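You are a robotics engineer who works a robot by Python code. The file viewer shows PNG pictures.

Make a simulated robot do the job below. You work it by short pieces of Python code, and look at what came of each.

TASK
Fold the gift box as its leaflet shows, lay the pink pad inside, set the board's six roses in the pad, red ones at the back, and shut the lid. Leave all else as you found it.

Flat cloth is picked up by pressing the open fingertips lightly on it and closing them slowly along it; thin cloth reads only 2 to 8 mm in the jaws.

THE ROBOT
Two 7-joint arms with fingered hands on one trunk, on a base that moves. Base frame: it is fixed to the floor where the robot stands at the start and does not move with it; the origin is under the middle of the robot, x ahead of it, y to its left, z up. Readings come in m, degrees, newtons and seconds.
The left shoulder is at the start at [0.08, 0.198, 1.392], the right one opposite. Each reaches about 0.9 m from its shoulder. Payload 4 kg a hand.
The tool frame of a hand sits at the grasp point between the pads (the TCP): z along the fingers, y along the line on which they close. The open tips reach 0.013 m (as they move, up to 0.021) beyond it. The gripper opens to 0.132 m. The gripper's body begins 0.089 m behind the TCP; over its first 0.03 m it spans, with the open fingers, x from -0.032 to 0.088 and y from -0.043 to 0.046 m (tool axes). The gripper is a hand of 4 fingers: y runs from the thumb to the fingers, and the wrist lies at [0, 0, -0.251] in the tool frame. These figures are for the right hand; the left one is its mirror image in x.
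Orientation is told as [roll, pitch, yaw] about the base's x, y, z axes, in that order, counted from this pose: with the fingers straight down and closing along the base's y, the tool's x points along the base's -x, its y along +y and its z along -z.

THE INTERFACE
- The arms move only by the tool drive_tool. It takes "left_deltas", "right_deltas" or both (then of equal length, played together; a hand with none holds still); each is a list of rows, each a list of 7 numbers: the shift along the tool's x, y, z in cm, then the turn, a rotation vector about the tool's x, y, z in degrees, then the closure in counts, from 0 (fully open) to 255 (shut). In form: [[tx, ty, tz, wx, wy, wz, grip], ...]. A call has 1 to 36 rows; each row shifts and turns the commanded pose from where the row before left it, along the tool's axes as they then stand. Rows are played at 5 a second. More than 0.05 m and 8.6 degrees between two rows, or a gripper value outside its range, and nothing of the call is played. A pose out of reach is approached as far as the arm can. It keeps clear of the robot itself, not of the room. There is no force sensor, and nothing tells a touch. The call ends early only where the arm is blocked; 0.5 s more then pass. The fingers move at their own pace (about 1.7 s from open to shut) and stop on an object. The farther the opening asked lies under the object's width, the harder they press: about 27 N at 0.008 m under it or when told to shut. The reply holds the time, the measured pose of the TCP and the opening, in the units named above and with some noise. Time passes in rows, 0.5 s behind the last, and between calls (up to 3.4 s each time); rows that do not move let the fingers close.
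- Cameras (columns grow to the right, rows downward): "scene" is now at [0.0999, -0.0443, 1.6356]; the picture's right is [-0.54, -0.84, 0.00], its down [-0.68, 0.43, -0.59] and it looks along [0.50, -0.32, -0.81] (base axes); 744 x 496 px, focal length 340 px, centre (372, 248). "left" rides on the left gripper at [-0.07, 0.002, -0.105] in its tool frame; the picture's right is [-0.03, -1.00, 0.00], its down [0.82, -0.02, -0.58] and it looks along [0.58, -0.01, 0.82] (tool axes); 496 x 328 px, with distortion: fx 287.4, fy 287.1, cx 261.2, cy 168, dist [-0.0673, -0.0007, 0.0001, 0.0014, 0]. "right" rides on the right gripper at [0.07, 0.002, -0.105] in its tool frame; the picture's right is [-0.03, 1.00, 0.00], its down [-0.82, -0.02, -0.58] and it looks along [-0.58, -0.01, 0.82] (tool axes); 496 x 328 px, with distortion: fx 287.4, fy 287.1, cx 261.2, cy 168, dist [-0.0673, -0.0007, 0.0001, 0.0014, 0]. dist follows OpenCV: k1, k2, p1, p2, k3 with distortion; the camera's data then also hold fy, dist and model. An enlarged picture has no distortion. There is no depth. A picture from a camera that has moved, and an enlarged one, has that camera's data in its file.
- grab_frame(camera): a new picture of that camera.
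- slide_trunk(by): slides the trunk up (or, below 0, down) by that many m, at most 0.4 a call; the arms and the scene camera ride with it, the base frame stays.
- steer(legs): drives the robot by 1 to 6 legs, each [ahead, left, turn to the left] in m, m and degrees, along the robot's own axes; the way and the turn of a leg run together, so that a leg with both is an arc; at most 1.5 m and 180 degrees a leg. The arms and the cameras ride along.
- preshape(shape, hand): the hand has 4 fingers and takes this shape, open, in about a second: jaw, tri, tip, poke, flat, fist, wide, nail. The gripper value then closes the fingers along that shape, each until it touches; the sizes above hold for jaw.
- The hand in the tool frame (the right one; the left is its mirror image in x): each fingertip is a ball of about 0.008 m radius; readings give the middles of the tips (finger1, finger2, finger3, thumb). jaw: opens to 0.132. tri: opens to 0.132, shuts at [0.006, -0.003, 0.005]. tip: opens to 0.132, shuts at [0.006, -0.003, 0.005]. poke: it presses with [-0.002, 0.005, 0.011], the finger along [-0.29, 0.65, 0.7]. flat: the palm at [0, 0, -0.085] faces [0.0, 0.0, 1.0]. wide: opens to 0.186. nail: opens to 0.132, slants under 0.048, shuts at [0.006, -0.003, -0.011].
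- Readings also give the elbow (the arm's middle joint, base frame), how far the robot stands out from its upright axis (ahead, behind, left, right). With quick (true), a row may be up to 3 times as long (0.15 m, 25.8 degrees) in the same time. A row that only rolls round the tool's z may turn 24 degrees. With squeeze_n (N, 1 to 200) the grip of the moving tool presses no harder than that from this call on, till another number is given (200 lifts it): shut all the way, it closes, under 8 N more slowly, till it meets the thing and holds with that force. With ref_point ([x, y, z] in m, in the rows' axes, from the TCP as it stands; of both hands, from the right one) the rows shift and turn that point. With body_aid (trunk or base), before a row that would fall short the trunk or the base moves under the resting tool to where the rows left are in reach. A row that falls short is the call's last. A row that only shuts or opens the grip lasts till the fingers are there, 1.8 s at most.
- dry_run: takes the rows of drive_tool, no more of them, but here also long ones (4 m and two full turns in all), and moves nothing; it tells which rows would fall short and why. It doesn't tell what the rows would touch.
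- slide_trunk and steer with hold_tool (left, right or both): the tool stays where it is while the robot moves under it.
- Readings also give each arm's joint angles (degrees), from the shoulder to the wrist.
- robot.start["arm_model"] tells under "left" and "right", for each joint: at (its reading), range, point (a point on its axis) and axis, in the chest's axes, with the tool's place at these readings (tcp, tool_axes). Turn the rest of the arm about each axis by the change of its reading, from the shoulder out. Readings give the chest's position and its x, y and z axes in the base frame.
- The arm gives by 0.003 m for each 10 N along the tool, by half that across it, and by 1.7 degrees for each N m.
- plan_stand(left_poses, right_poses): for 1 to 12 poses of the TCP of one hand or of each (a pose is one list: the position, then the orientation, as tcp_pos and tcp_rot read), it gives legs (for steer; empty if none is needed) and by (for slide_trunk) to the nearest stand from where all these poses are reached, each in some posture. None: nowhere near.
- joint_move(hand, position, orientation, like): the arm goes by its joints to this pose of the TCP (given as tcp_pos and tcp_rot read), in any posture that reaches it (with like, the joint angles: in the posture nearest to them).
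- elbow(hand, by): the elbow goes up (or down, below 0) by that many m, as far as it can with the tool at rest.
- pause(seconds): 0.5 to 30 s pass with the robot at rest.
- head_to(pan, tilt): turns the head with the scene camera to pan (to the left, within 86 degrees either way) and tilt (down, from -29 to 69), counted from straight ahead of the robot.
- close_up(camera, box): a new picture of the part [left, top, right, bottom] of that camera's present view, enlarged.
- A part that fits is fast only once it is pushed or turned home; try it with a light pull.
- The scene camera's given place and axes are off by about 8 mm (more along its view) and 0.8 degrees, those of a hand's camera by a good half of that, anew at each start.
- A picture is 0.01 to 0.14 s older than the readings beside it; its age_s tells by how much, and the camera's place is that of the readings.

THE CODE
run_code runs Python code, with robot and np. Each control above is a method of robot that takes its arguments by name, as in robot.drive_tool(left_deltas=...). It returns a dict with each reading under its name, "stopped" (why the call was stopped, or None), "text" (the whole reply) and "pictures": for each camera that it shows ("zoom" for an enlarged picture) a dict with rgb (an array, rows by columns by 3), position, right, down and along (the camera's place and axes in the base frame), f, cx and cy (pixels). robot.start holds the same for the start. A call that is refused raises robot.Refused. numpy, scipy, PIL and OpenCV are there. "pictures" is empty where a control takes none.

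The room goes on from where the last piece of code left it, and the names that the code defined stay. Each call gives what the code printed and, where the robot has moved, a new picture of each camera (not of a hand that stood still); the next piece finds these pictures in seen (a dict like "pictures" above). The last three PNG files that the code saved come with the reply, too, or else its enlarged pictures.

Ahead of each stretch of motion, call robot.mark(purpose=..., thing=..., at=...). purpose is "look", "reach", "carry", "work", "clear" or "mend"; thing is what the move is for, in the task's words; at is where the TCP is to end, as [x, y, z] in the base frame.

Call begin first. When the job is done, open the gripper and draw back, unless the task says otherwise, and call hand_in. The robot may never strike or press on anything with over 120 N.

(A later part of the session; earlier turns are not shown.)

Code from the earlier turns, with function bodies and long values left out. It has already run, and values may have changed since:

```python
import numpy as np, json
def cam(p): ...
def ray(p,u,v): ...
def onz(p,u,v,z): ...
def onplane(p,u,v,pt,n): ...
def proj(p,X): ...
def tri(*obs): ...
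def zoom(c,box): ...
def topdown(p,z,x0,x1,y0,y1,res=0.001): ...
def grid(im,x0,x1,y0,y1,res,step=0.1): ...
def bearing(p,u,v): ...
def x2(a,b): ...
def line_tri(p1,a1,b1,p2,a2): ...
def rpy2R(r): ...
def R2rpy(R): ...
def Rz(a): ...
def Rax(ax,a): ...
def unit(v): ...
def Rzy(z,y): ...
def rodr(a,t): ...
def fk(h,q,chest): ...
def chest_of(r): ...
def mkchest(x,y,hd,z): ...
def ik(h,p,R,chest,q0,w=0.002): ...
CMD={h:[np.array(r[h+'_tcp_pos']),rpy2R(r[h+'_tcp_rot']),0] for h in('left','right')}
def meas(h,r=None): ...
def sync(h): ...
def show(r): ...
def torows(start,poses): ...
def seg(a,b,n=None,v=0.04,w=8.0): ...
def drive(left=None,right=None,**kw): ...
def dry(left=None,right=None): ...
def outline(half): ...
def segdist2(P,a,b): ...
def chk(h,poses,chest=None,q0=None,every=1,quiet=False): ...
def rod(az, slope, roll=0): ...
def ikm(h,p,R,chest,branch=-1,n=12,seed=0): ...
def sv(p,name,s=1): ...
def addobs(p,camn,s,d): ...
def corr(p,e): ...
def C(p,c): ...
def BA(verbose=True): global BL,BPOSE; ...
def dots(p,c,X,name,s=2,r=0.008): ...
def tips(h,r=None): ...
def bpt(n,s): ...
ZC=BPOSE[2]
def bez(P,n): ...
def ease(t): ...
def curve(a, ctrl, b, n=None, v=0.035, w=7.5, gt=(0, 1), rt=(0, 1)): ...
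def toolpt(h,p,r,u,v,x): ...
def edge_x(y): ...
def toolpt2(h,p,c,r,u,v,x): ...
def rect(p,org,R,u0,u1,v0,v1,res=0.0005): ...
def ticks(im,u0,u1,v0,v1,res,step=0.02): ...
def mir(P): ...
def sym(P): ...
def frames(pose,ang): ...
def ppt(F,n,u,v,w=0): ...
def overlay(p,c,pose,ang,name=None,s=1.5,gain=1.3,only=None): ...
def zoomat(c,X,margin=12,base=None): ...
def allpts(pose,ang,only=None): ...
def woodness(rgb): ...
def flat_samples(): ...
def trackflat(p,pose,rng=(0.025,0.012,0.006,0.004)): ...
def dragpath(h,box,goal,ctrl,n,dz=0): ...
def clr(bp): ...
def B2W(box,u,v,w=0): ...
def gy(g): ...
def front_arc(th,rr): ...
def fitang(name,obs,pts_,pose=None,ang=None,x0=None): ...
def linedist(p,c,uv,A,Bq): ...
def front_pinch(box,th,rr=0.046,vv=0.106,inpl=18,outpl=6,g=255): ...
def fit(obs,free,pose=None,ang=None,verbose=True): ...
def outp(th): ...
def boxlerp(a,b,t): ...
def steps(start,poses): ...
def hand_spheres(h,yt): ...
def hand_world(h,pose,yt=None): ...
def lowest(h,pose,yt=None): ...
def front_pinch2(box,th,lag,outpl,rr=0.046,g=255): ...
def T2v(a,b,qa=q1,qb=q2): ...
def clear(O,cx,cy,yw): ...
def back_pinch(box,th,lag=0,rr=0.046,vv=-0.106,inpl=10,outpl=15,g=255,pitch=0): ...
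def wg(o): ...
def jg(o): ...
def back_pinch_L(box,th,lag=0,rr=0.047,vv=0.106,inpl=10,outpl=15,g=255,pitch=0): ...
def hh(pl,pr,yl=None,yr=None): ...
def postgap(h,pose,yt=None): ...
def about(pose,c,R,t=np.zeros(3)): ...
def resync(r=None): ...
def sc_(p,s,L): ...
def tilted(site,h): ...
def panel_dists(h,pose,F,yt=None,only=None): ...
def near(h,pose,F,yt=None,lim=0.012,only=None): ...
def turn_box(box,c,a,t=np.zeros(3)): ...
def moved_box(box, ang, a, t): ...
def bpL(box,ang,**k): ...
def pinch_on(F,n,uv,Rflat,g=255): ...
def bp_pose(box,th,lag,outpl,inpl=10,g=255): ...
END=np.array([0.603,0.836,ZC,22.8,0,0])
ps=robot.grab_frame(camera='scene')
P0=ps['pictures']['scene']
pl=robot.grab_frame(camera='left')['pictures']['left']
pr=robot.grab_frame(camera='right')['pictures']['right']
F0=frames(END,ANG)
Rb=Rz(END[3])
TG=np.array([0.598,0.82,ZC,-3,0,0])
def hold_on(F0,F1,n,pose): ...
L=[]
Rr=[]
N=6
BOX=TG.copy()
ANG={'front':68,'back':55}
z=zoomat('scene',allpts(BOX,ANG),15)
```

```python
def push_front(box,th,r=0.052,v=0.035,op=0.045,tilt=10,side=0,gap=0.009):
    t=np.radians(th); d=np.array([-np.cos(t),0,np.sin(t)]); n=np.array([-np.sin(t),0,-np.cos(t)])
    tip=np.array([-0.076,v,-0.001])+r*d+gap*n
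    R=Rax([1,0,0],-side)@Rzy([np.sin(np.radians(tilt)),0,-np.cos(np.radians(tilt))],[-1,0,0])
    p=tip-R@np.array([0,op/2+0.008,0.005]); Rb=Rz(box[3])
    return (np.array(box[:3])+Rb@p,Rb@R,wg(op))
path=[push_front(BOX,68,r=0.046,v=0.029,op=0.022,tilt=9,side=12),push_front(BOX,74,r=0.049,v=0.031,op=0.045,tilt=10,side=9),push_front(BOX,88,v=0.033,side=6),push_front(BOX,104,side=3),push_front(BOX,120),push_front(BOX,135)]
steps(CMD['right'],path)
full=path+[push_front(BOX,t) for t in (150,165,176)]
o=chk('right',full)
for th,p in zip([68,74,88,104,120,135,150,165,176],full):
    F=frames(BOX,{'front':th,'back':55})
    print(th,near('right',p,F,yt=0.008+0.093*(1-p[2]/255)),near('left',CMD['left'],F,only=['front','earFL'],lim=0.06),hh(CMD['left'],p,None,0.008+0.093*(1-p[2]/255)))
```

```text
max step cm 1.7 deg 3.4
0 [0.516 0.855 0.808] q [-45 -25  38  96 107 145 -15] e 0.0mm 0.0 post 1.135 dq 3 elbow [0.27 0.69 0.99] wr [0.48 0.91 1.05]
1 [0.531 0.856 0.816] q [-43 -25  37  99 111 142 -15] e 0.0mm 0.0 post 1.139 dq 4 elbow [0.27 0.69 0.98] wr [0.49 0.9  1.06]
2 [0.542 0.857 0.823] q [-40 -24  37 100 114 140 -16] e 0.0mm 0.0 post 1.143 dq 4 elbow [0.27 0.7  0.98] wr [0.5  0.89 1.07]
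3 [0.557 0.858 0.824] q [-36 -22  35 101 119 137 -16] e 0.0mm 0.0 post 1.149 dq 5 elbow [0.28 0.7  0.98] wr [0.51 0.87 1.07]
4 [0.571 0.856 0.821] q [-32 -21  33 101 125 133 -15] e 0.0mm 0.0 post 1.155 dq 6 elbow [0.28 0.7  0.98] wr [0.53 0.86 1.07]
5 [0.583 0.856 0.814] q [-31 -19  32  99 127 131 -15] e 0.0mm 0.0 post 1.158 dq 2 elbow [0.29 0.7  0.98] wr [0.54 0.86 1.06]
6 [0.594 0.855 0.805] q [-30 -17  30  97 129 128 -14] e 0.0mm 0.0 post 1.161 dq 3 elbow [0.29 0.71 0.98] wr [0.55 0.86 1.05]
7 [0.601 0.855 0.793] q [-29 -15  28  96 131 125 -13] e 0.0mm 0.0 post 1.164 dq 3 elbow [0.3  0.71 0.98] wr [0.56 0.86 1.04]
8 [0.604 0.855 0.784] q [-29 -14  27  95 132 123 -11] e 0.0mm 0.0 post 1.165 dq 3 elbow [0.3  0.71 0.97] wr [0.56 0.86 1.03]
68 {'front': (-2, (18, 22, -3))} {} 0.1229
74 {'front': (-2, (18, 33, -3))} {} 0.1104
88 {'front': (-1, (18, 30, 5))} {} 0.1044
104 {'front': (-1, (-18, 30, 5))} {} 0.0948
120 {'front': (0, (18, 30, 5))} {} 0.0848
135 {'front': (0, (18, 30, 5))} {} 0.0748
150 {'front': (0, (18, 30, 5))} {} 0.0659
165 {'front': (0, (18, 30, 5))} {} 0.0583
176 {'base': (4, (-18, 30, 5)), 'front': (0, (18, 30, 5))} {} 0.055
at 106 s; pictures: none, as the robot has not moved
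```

```python
robot.mark(purpose='work',thing='gift box front wall',at=[float(x) for x in path[-1][0]])
r=drive(None,path)
ANG['front']=135
z=zoomat('scene',allpts(BOX,ANG,only=['base','sideL','sideR','inL','inR','back']),15)
overlay(z,'scene',BOX,ANG,'a.png',2)
overlay(robot.grab_frame(camera='left')['pictures']['left'],'left',BOX,ANG,'b.png',2)
overlay(robot.grab_frame(camera='right')['pictures']['right'],'right',BOX,ANG,'c.png',2)
print(r['right_fingertips'])
```

```text
t 107.3 stopped: None base [0.1889, 0.8895, 0.3] chest z 1.2934
  left [0.712  0.9218 0.8044] [-58.3, -61.9, -24.1] open 0.0008 | err mm [5.6 0.3 5. ] deg 0.6 q [10.1, 14.9, 12.2, 44.4, 110.5, -111.0, 41.0]
  right [0.5831 0.8528 0.8169] [-10.1, -0.3, 87.0] open 0.0525 | err mm [-0.3 -3.   2.7] deg 0.3 q [-31.0, -19.1, 31.4, 100.6, 126.6, 131.4, -15.3]
[[0.0173, 0.0411, 0.0035], [-0.0172, 0.0423, 0.003], [-0.018, -0.03, 0.0047], [0.0186, -0.031, 0.0047]]
at 108 s; pictures: scene, right, a.png, b.png, c.png
```

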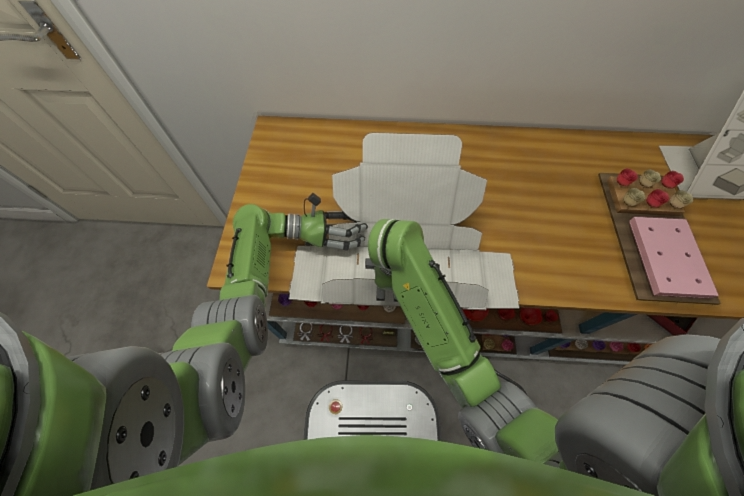

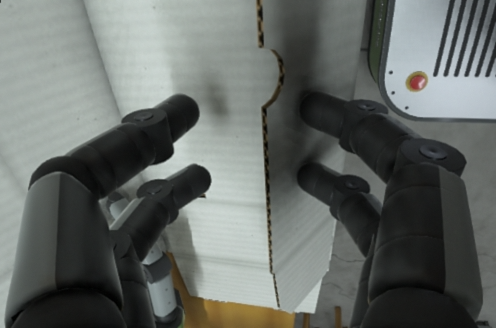

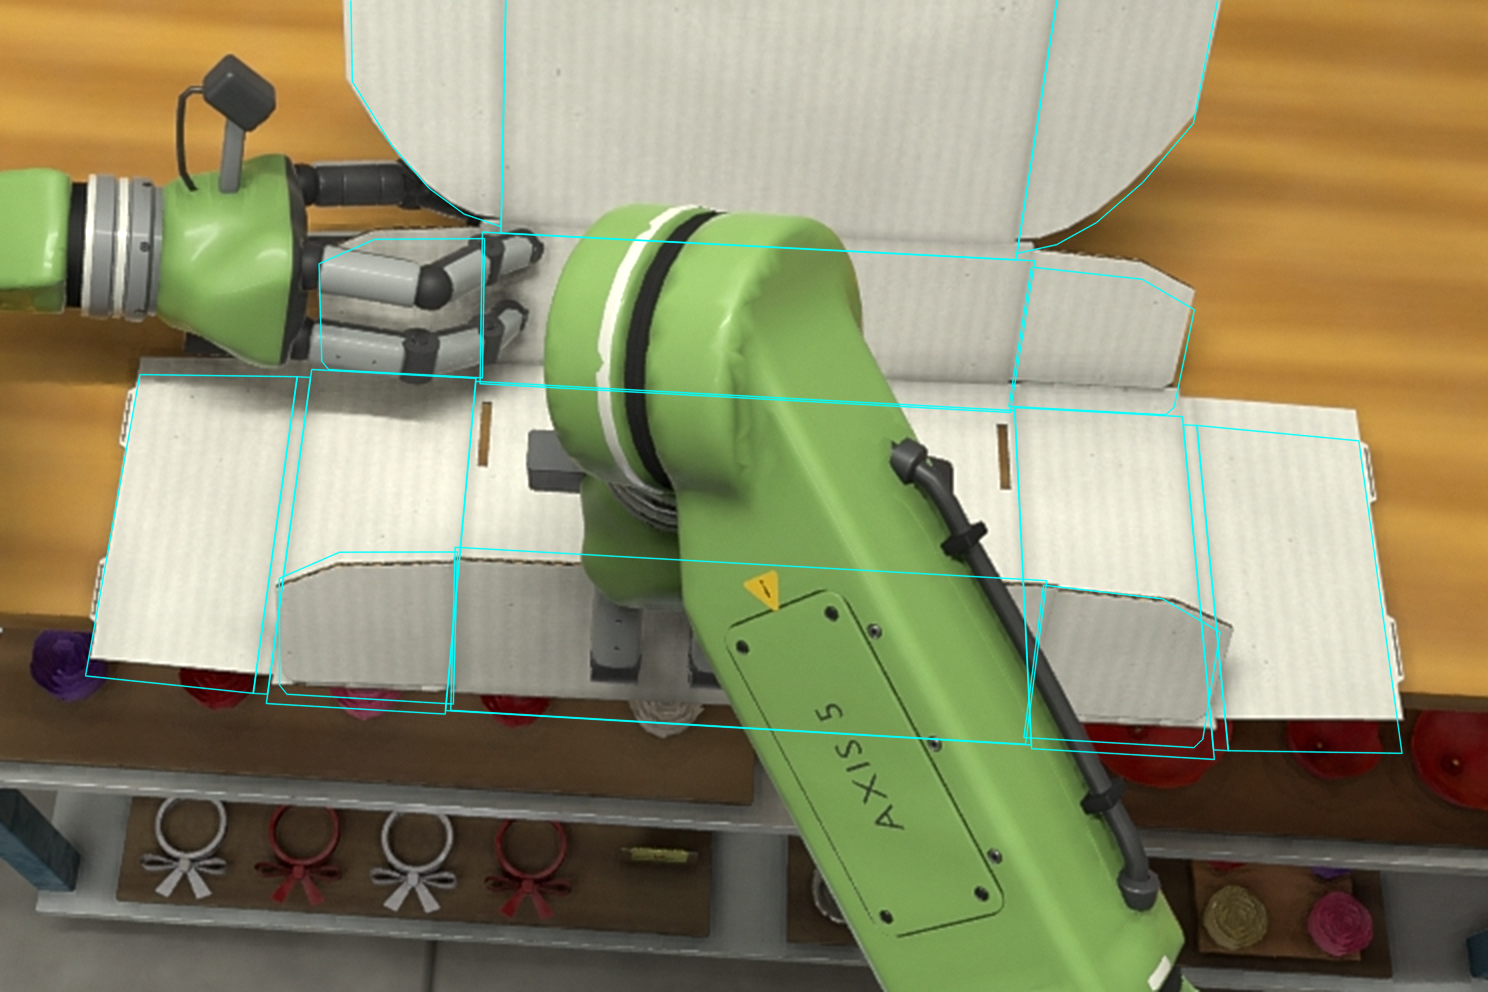

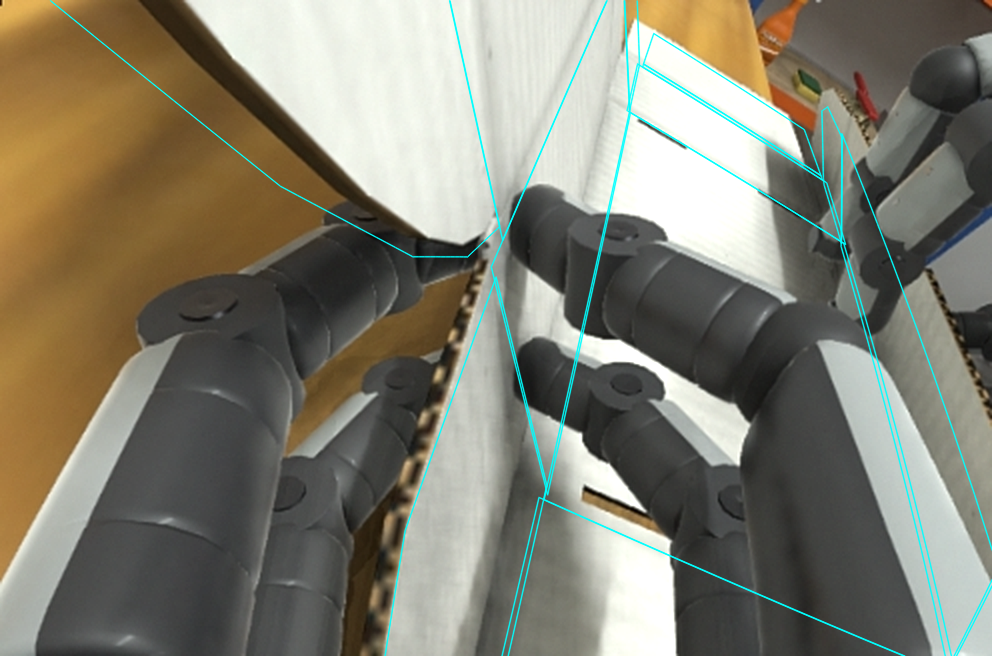

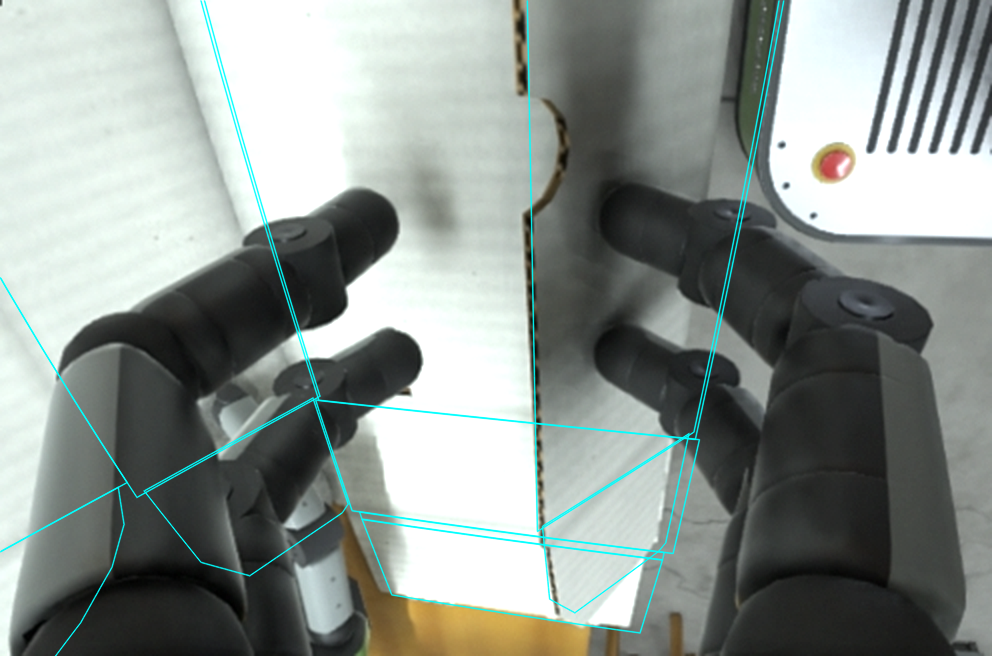

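```python
obs=sc_(z,2,[((140,358),'inL',(0.0703,0.2705)),((92,658),'inL',(-0.0703,0.2705)),((1355,410),'inR',(0.0703,-0.2705)),((1402,719),'inR',(-0.0703,-0.2705)),
 ((277,586),'earFL',(-0.131,0.189)),((338,562),'earFL',(-0.144,0.1645)),((1232,627),'earFR',(-0.131,-0.189)),((1173,599),'earFR',(-0.144,-0.1645)),
 ((1192,290),'earBR',(0.131,-0.189)),((1140,260),'earBR',(0.144,-0.1645)),((486,434),'base',(0.0405,0.114)),((1003,456),'base',(0.0405,-0.114))])
B1,A1=fit(obs,['x','y','z','yaw','roll','pitch','front','back'],BOX,ANG)
overlay(z,'scene',B1,A1,'a.png',2)
```

```text
{'x': np.float64(609.3), 'y': np.float64(819.0), 'z': np.float64(762.3), 'yaw': np.float64(-2.2), 'roll': np.float64(-0.0), 'pitch': np.float64(-0.5), 'front': np.float64(116.6), 'back': np.float64(62.5)} res mm [ 0.4  0.8  0.   0.5 -0.6  0.2 -1.   0.2  0.1 -0.9 -0.8 -0.2 -0.2 -0.2  1.1  0.2  0.6 -0.8  0.9  0.1 -0.7 -0.2 -0.   0.2]
at 108 s; pictures: a.png
```

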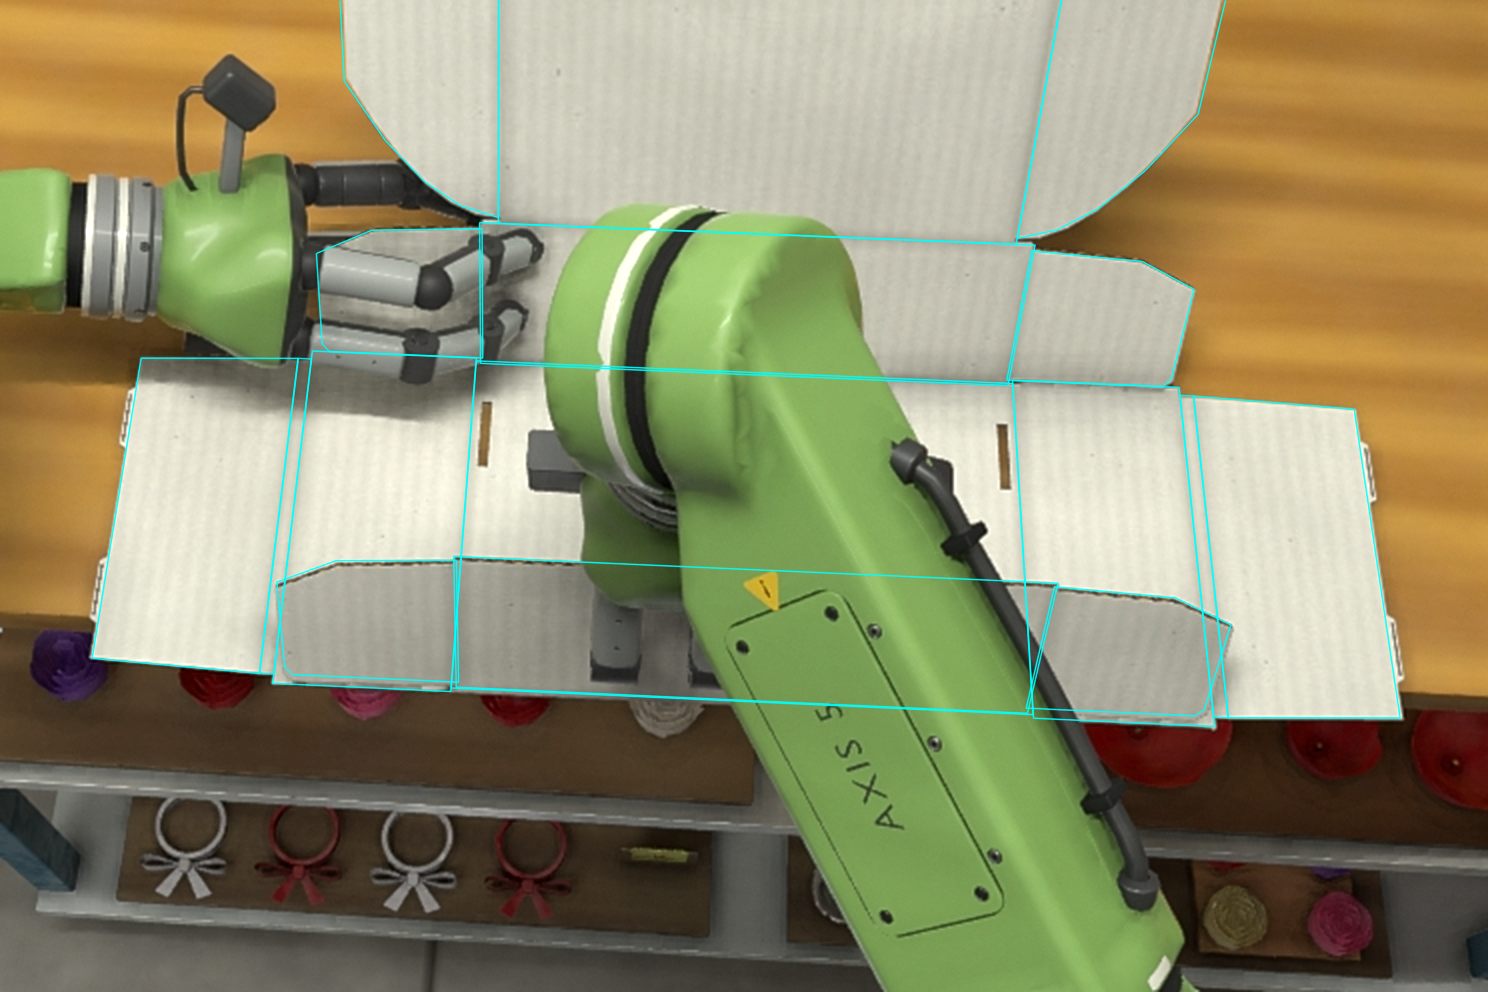

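```python
BOX=B1.copy(); BOX[4:]=0; BOX[2]=ZC; ANG=dict(A1)
F=frames(BOX,ANG)
T=tips('right')
print((T-F['front'][1])@F['front'][0])
print((T-BOX[:3])@Rz(BOX[3]))
print(r['left_fingertips'])
```

```text
[[-0.1202  0.016  -0.0138]
 [-0.1203  0.0506 -0.0147]
 [-0.1622  0.0504  0.0442]
 [-0.1624  0.0137  0.0447]]
[[-0.0676  0.016   0.0443]
 [-0.0684  0.0506  0.0447]
 [ 0.003   0.0504  0.0557]
 [ 0.0035  0.0137  0.0557]]
[[-0.0176, 0.008, 0.0044], [0.0176, 0.0057, 0.0055], [0.0176, -0.006, 0.0041], [-0.0185, -0.0042, 0.0035]]
at 108 s; pictures: none, as the robot has not moved
```

```python
path=[push_front(BOX,t,r=0.046,v=0.035) for t in (138,147,155)]
steps(CMD['right'],path); print([p[0] for p in path],CMD['right'][0])
robot.mark(purpose='work',thing='gift box front wall',at=[float(x) for x in path[-1][0]])
r=drive(None,path)
ANG['front']=147
def look(only=['base','sideL','sideR','inL','inR','back'],hands=(),m=15):
    global z,pl,pr
    z=zoomat('scene',allpts(BOX,ANG,only=only),m)
    overlay(z,'scene',BOX,ANG,'a.png',2)
    if 'left' in hands:
        pl=robot.grab_frame(camera='left')['pictures']['left']; overlay(pl,'left',BOX,ANG,'b.png',2,gain=1.0)
    if 'right' in hands:
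        pr=robot.grab_frame(camera='right')['pictures']['right']; overlay(pr,'right',BOX,ANG,'c.png',2,gain=1.0)
look(hands=['right'])
print(r['right_fingertips'])
print((tips('right')-BOX[:3])@Rz(BOX[3]))
```

```text
max step cm 1.0 deg 0.8
[array([0.5921, 0.8547, 0.8086]), array([0.5976, 0.8545, 0.8037]), array([0.6018, 0.8543, 0.7987])] [0.5834 0.8558 0.8142]
t 109.2 stopped: None base [0.1888, 0.8894, 0.3] chest z 1.294
  left [0.7108 0.9232 0.8052] [-58.4, -62.2, -23.9] open 0.0 | err mm [4.4 1.7 5.8] deg 0.5 q [10.2, 15.2, 11.9, 44.1, 110.7, -110.8, 40.5]
  right [0.5965 0.8537 0.8089] [-9.1, -0.9, 88.1] open 0.0472 | err mm [-5.3 -0.6 10.2] deg 1.3 q [-28.8, -15.6, 30.1, 97.0, 129.1, 129.7, -16.9]
[[0.018, 0.0329, 0.0053], [-0.0175, 0.0327, 0.0052], [-0.018, -0.03, 0.0047], [0.0186, -0.031, 0.0047]]
[[-0.0457  0.0162  0.0363]
 [-0.0458  0.0517  0.037 ]
 [ 0.0161  0.0524  0.0474]
 [ 0.0173  0.0158  0.047 ]]
at 111 s; pictures: scene, right, a.png, c.png
```

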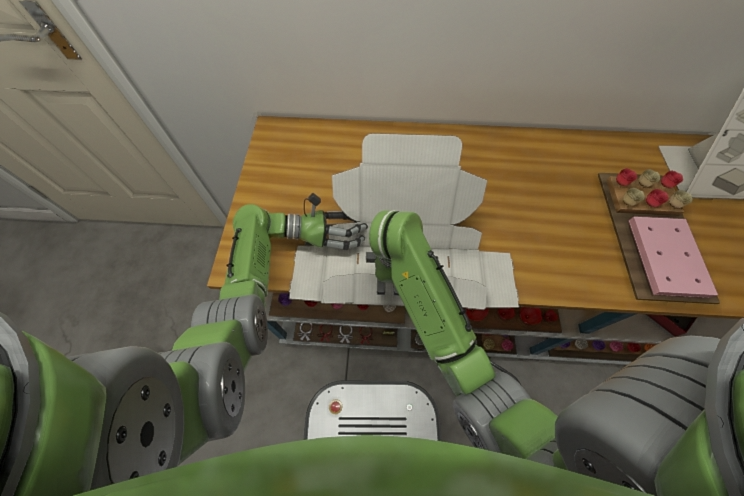

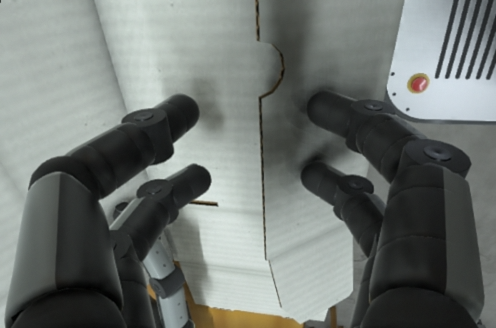

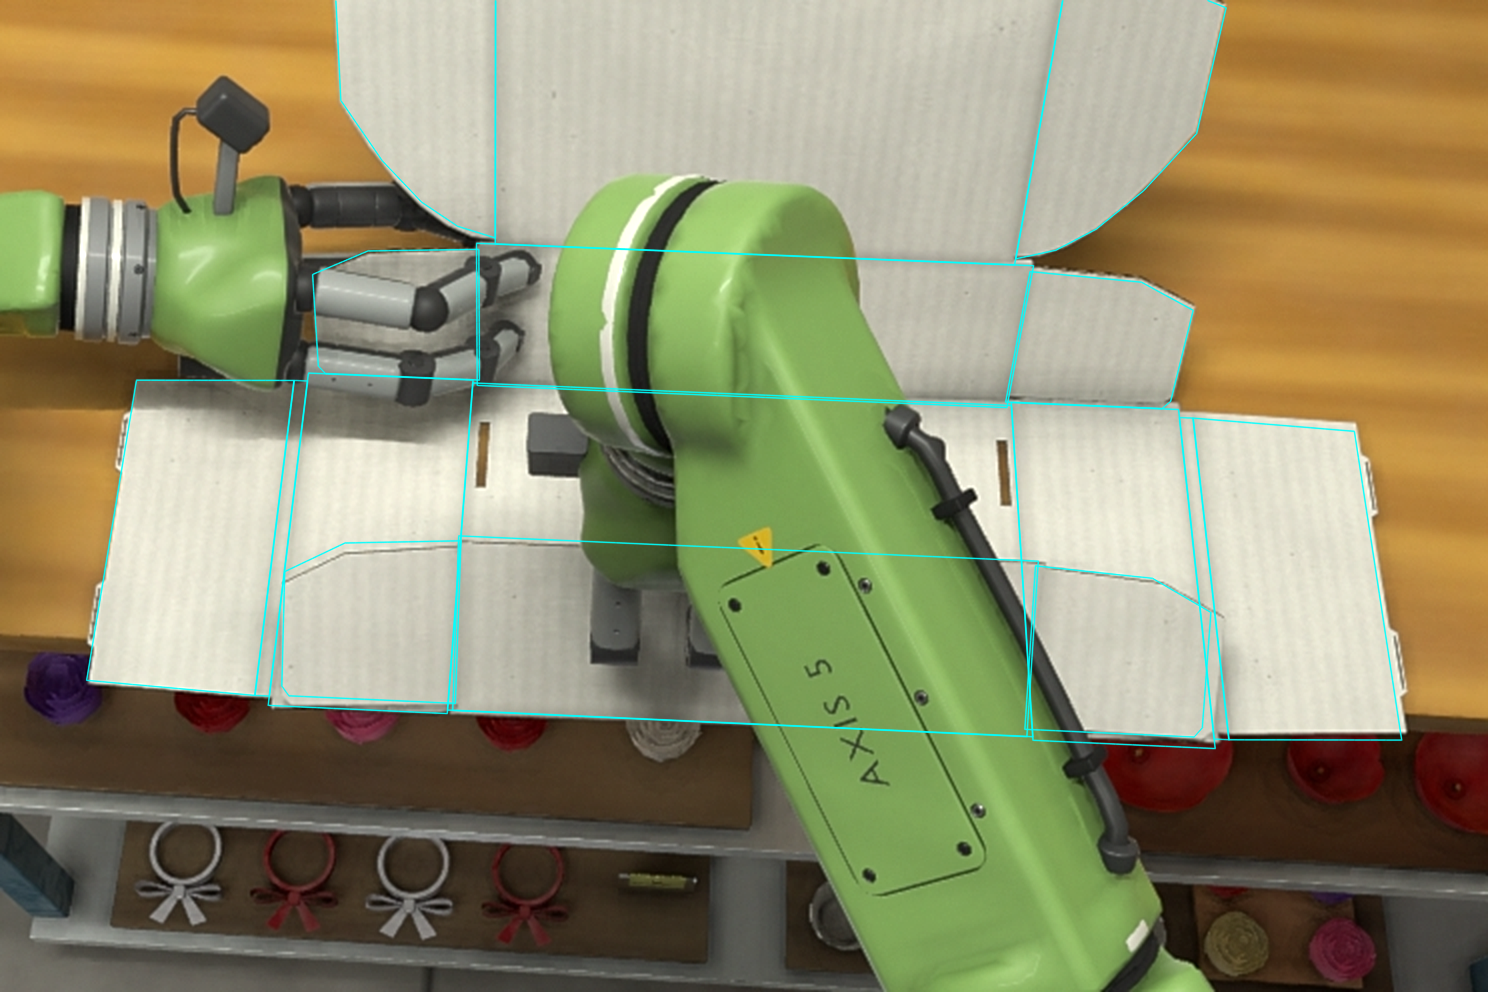

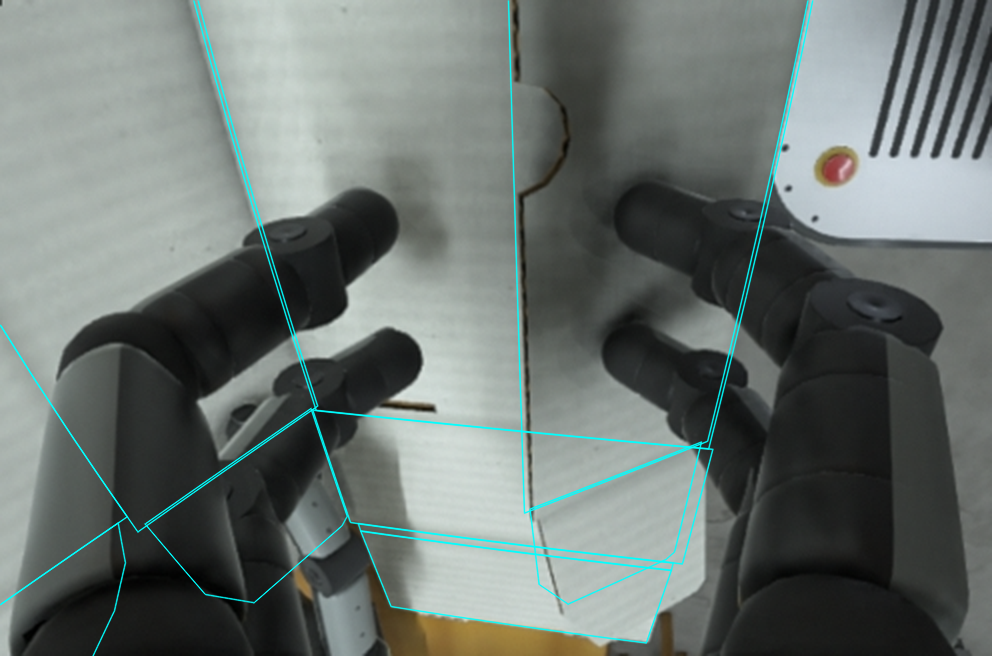

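```python
obs=sc_(z,2,[((136,379),'inL',(0.0703,0.2705)),((88,680),'inL',(-0.0703,0.2705)),((1355,423),'inR',(0.0703,-0.2705)),((1405,733),'inR',(-0.0703,-0.2705)),
 ((283,582),'earFL',(-0.131,0.189)),((342,554),'earFL',(-0.144,0.1645)),((1224,617),'earFR',(-0.131,-0.189)),((1161,582),'earFR',(-0.144,-0.1645)),
 ((500,542),'front',(-0.149,0.118),(-0.149,-0.118)),((575,545),'front',(-0.149,0.118),(-0.149,-0.118)),
 ((1193,306),'earBR',(0.131,-0.189)),((1142,278),'earBR',(0.144,-0.1645)),((483,454),'base',(0.0405,0.114)),((1004,472),'base',(0.0405,-0.114))])
obs+=[(pr,'right',(516/2,40/2),'front',(-0.149,0.118),(-0.149,-0.118)),(pr,'right',(528/2,400/2),'front',(-0.149,0.118),(-0.149,-0.118)),(pr,'right',(563/2,613/2),'earFL',(-0.144,0.1645))]
B1,A1=fit(obs,['x','y','z','yaw','roll','pitch','front','back','earFL','earFR'],BOX,ANG)
z2=zoomat('scene',allpts(BOX,ANG,only=['earFL']),6); sv(z2,'a.png',1.5)
z3=zoomat('scene',allpts(BOX,ANG,only=['earFR']),6); sv(z3,'b.png',1.5)
pl=robot.grab_frame(camera='left')['pictures']['left']; overlay(pl,'left',B1,A1,'c.png',2,gain=1.0)
```

```text
{'x': np.float64(611.0), 'y': np.float64(818.4), 'z': np.float64(762.4), 'yaw': np.float64(-1.9), 'roll': np.float64(-0.2), 'pitch': np.float64(-0.8), 'front': np.float64(142.3), 'back': np.float64(65.0), 'earFL': np.float64(-10.0), 'earFR': np.float64(-8.2)} res mm [ 0.1  0.8  0.3  1.3  0.   0.1 -0.9  0.2 -0.9  0.6  0.7 -0.4 -0.6  0.4  0.3 -0.2  0.6  0.7  0.7 -0.5  0.4  0.  -0.4 -0.4 -0.4  0.1 -0.7 -0.5  0.9 -1.1]
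at 111 s; pictures: a.png, b.png, c.png
```

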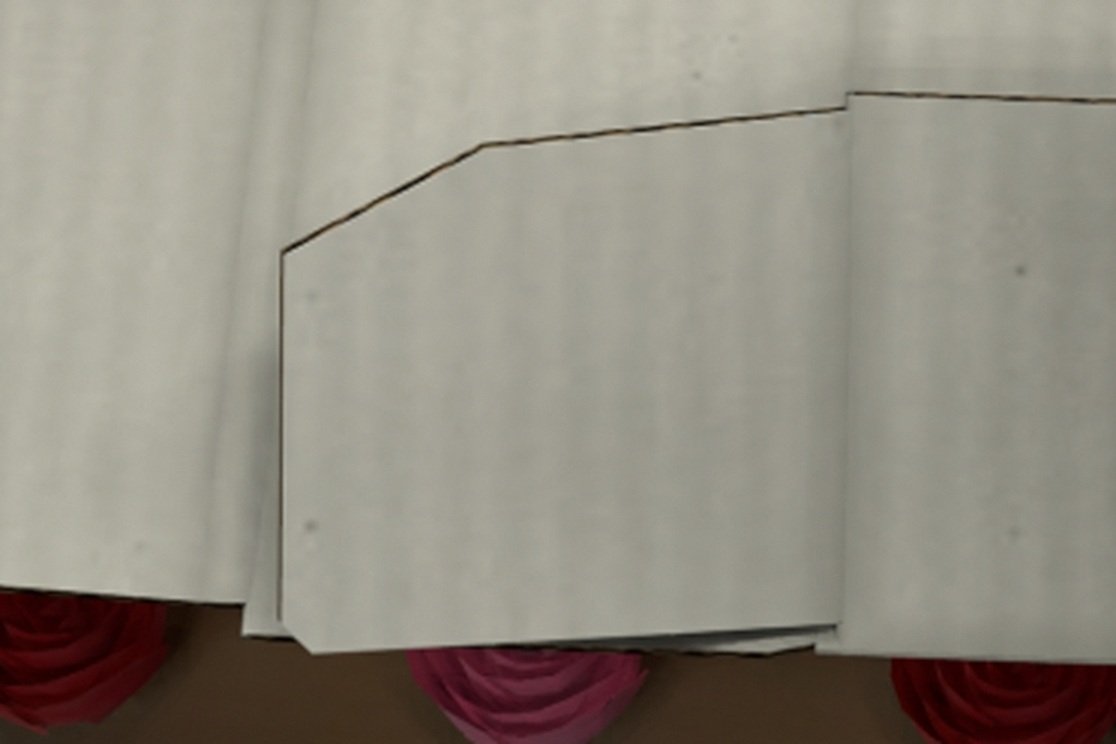

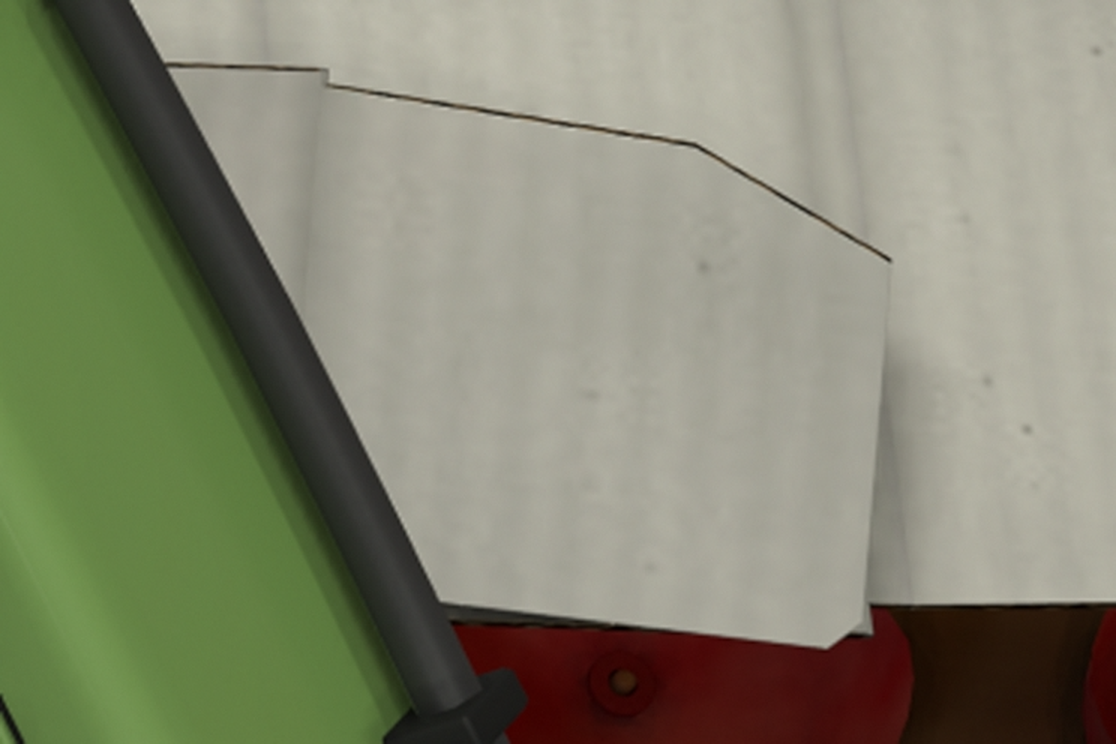

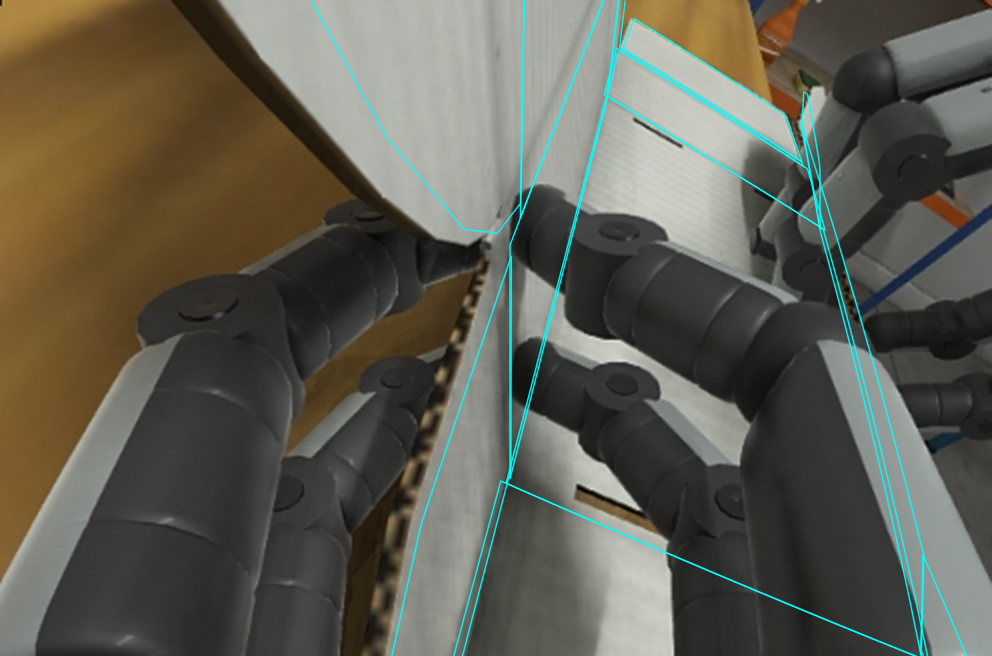

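```python
BOX=B1.copy(); BOX[4:]=0; BOX[2]=ZC; ANG=dict(A1)
TG=np.array([0.595,0.82,ZC,-3,0,0])
def hp(h,box,u,v,w,az,pitch,cam,g=255):
    """side pose; v and az are given for the LEFT end mirrored for the right hand: az=0 -> pointing straight inward, az>0 -> wrist swung toward the robot. cam: 0 on top, 90 toward the robot"""
    s=1 if h=='left' else -1
    a=np.radians(az); p_=np.radians(pitch)
    zz=np.array([np.sin(a)*np.cos(p_),-s*np.cos(a)*np.cos(p_),-np.sin(p_)])
    up=np.array([np.sin(a)*np.sin(p_),-s*np.cos(a)*np.sin(p_),np.cos(p_)])
    fr=np.array([-np.cos(a),-s*np.sin(a),0])
    c=np.cos(np.radians(cam))*up+np.sin(np.radians(cam))*fr
    x=-s*c; R=np.stack([x,np.cross(zz,x),zz],1); Rb=Rz(box[3])
    return (np.array(box[:3])+Rb@np.array([u,s*v,w]),Rb@R,g)
KP={'E0':(0,.22,.04,0,25,0),'E1':(0,.07,.035,0,25,0),'W0':(-.07,.26,-.02,20,20,90),'W1':(0,.13,.125,0,25,90),'W2':(0,.10,.07,0,70,90),'W3':(0,.117,.03,0,90,90),'H':(-.01,.04,.015,20,55,0)}
for ry in (0.8876,0.82):
  ch=mkchest(0.19,ry,0.3,1.294)
  for h in('right','left'):
    for br in(1,-1):
        print(ry,h,'branch',br)
        for k,v in KP.items():
            p=hp(h,TG,*v); qs=ikm(h,p[0],p[1],ch,br,n=5)
            print('   ',k,np.round(qs[0]).astype(int) if qs else None)
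```

```text
0.8876 right branch 1
    E0 [ 47   5  40  27 155 163  68]
    E1 None
    W0 [ 67   3  25  36 163 155 -20]
    W1 None
    W2 [ 11 -19  36  96 140 150  30]
    W3 [ -2 -20  34  94 127 139  42]
    H None
0.8876 right branch -1
    E0 [  47    6   54    4  104 -147   14]
    E1 [  29  -17   47   48  110 -136   28]
    W0 [  67    3   24   37  116 -156  -67]
    W1 [  37  -24   72   36  131 -162  -39]
    W2 [  11  -27   50   86   77 -142  -34]
    W3 [  -2  -25   43   87   50 -134  -35]
    H [  10  -36   42   88   67 -104   46]
0.8876 left branch 1
    E0 None
    E1 [   5  -20   50   47 -153  112  128]
    W0 None
    W1 [  14  -33   87   25 -163  126   28]
    W2 [-14 -13  32  93 148 138  55]
    W3 [-24 -10  31  87 128 138  59]
    H None
0.8876 left branch -1
    E0 [  27   -9   49   34  110 -140   26]
    E1 [   5  -14   33   62  102 -115   27]
    W0 [  47  -12   21   60  113 -140  -67]
    W1 [  14  -15   37   76  120 -140  -36]
    W2 [ -14  -20   46   84   69 -132  -25]
    W3 [ -24  -17   45   77   48 -132  -21]
    H [-18 -29  40  85  56 -90  59]
0.82 right branch 1
    E0 [ 40  -3  30  54 162 163  80]
    E1 [  18  -24   50   51 -159  121  120]
    W0 None
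    W1 None
    W2 [ -2 -19  33  99 146 142  47]
    W3 [-14 -17  32  94 127 139  54]
    H None
0.82 right branch -1
    E0 [  40  -11   59   22  109 -145   22]
    E1 [  18  -20   38   62  105 -124   28]
    W0 [  62  -11   26   52  117 -152  -64]
    W1 [  28  -22   48   70  128 -152  -32]
    W2 [  -2  -27   47   89   72 -136  -28]
    W3 [ -14  -24   45   84   49 -133  -24]
    H [ -5 -36  40  90  59 -94  54]
0.82 left branch 1
    E0 [ 35   7  25  47 160 163  77]
    E1 [  16  -21   68   22 -161  120  112]
    W0 None
    W1 None
    W2 [ -3 -16  34  94 144 145  40]
    W3 [-14 -15  33  90 127 138  48]
    H None
0.82 left branch -1
    E0 [  35    1   52   14  107 -145   19]
    E1 [  16  -14   39   54  107 -128   28]
    W0 [  55   -1   22   47  115 -150  -66]
    W1 [  24  -18   53   57  130 -156  -33]
    W2 [  -3  -23   48   84   74 -139  -31]
    W3 [ -14  -21   44   82   49 -133  -30]
    H [ -5 -32  41  86  63 -99  51]
at 111 s; pictures: none, as the robot has not moved
```

```python
path=[push_front(BOX,t,r=rr,v=vv,gap=0.012) for t,rr,vv in ((135,0.047,0.035),(110,0.052,0.033),(86,0.060,0.028),(72,0.074,0.018))]
a=path[-1]; b=(a[0]+np.array([-0.012,-0.075,0.085]),a[1],a[2])
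path+=curve(a,[a[0]+np.array([-0.008,-0.01,0.05])],b,n=4)
steps(CMD['right'],path); o=chk('right',path,every=2)
robot.mark(purpose='clear',thing='gift box front wall',at=[float(x) for x in path[-1][0]])
r=drive(None,path)
ANG.update(front=70,earFL=0,earFR=0,back=58)
look(hands=['left','right'])
```

```text
max step cm 3.5 deg 0.3
0 [0.59  0.854 0.813] q [-30 -17  31  98 128 130 -17] e 0.0mm 0.0 post 1.161 dq 2 elbow [0.29 0.71 0.98] wr [0.55 0.86 1.06]
2 [0.549 0.848 0.83 ] q [-33 -25  34 105 123 135 -17] e 0.0mm 0.0 post 1.149 dq 4 elbow [0.26 0.69 0.98] wr [0.51 0.85 1.08]
4 [0.527 0.831 0.86 ] q [-33 -33  42 110 118 143 -24] e 0.0mm 0.0 post 1.141 dq 6 elbow [0.24 0.68 0.99] wr [0.48 0.83 1.11]
6 [0.52  0.785 0.91 ] q [-24 -45  58 110 112 152 -40] e 0.0mm 0.0 post 1.146 dq 8 elbow [0.23 0.67 1.02] wr [0.48 0.79 1.16]
7 [0.519 0.764 0.923] q [-19 -49  62 111 112 153 -45] e 0.0mm 0.0 post 1.155 dq 5 elbow [0.22 0.68 1.03] wr [0.47 0.77 1.17]
t 113.5 stopped: None base [0.1889, 0.8895, 0.3] chest z 1.2942
  left [0.7108 0.9214 0.805 ] [-58.9, -61.8, -23.6] open 0.0 | err mm [ 4.4 -0.1  5.6] deg 0.8 q [10.1, 15.8, 10.0, 45.9, 110.8, -111.1, 41.4]
  right [0.5196 0.7611 0.9269] [-10.2, -0.8, 87.9] open 0.0447 | err mm [ 1.1 -3.   4.1] deg 0.8 q [-18.4, -50.5, 62.7, 112.4, 112.3, 153.0, -45.1]
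at 114 s; pictures: scene, right, a.png, b.png, c.png
```

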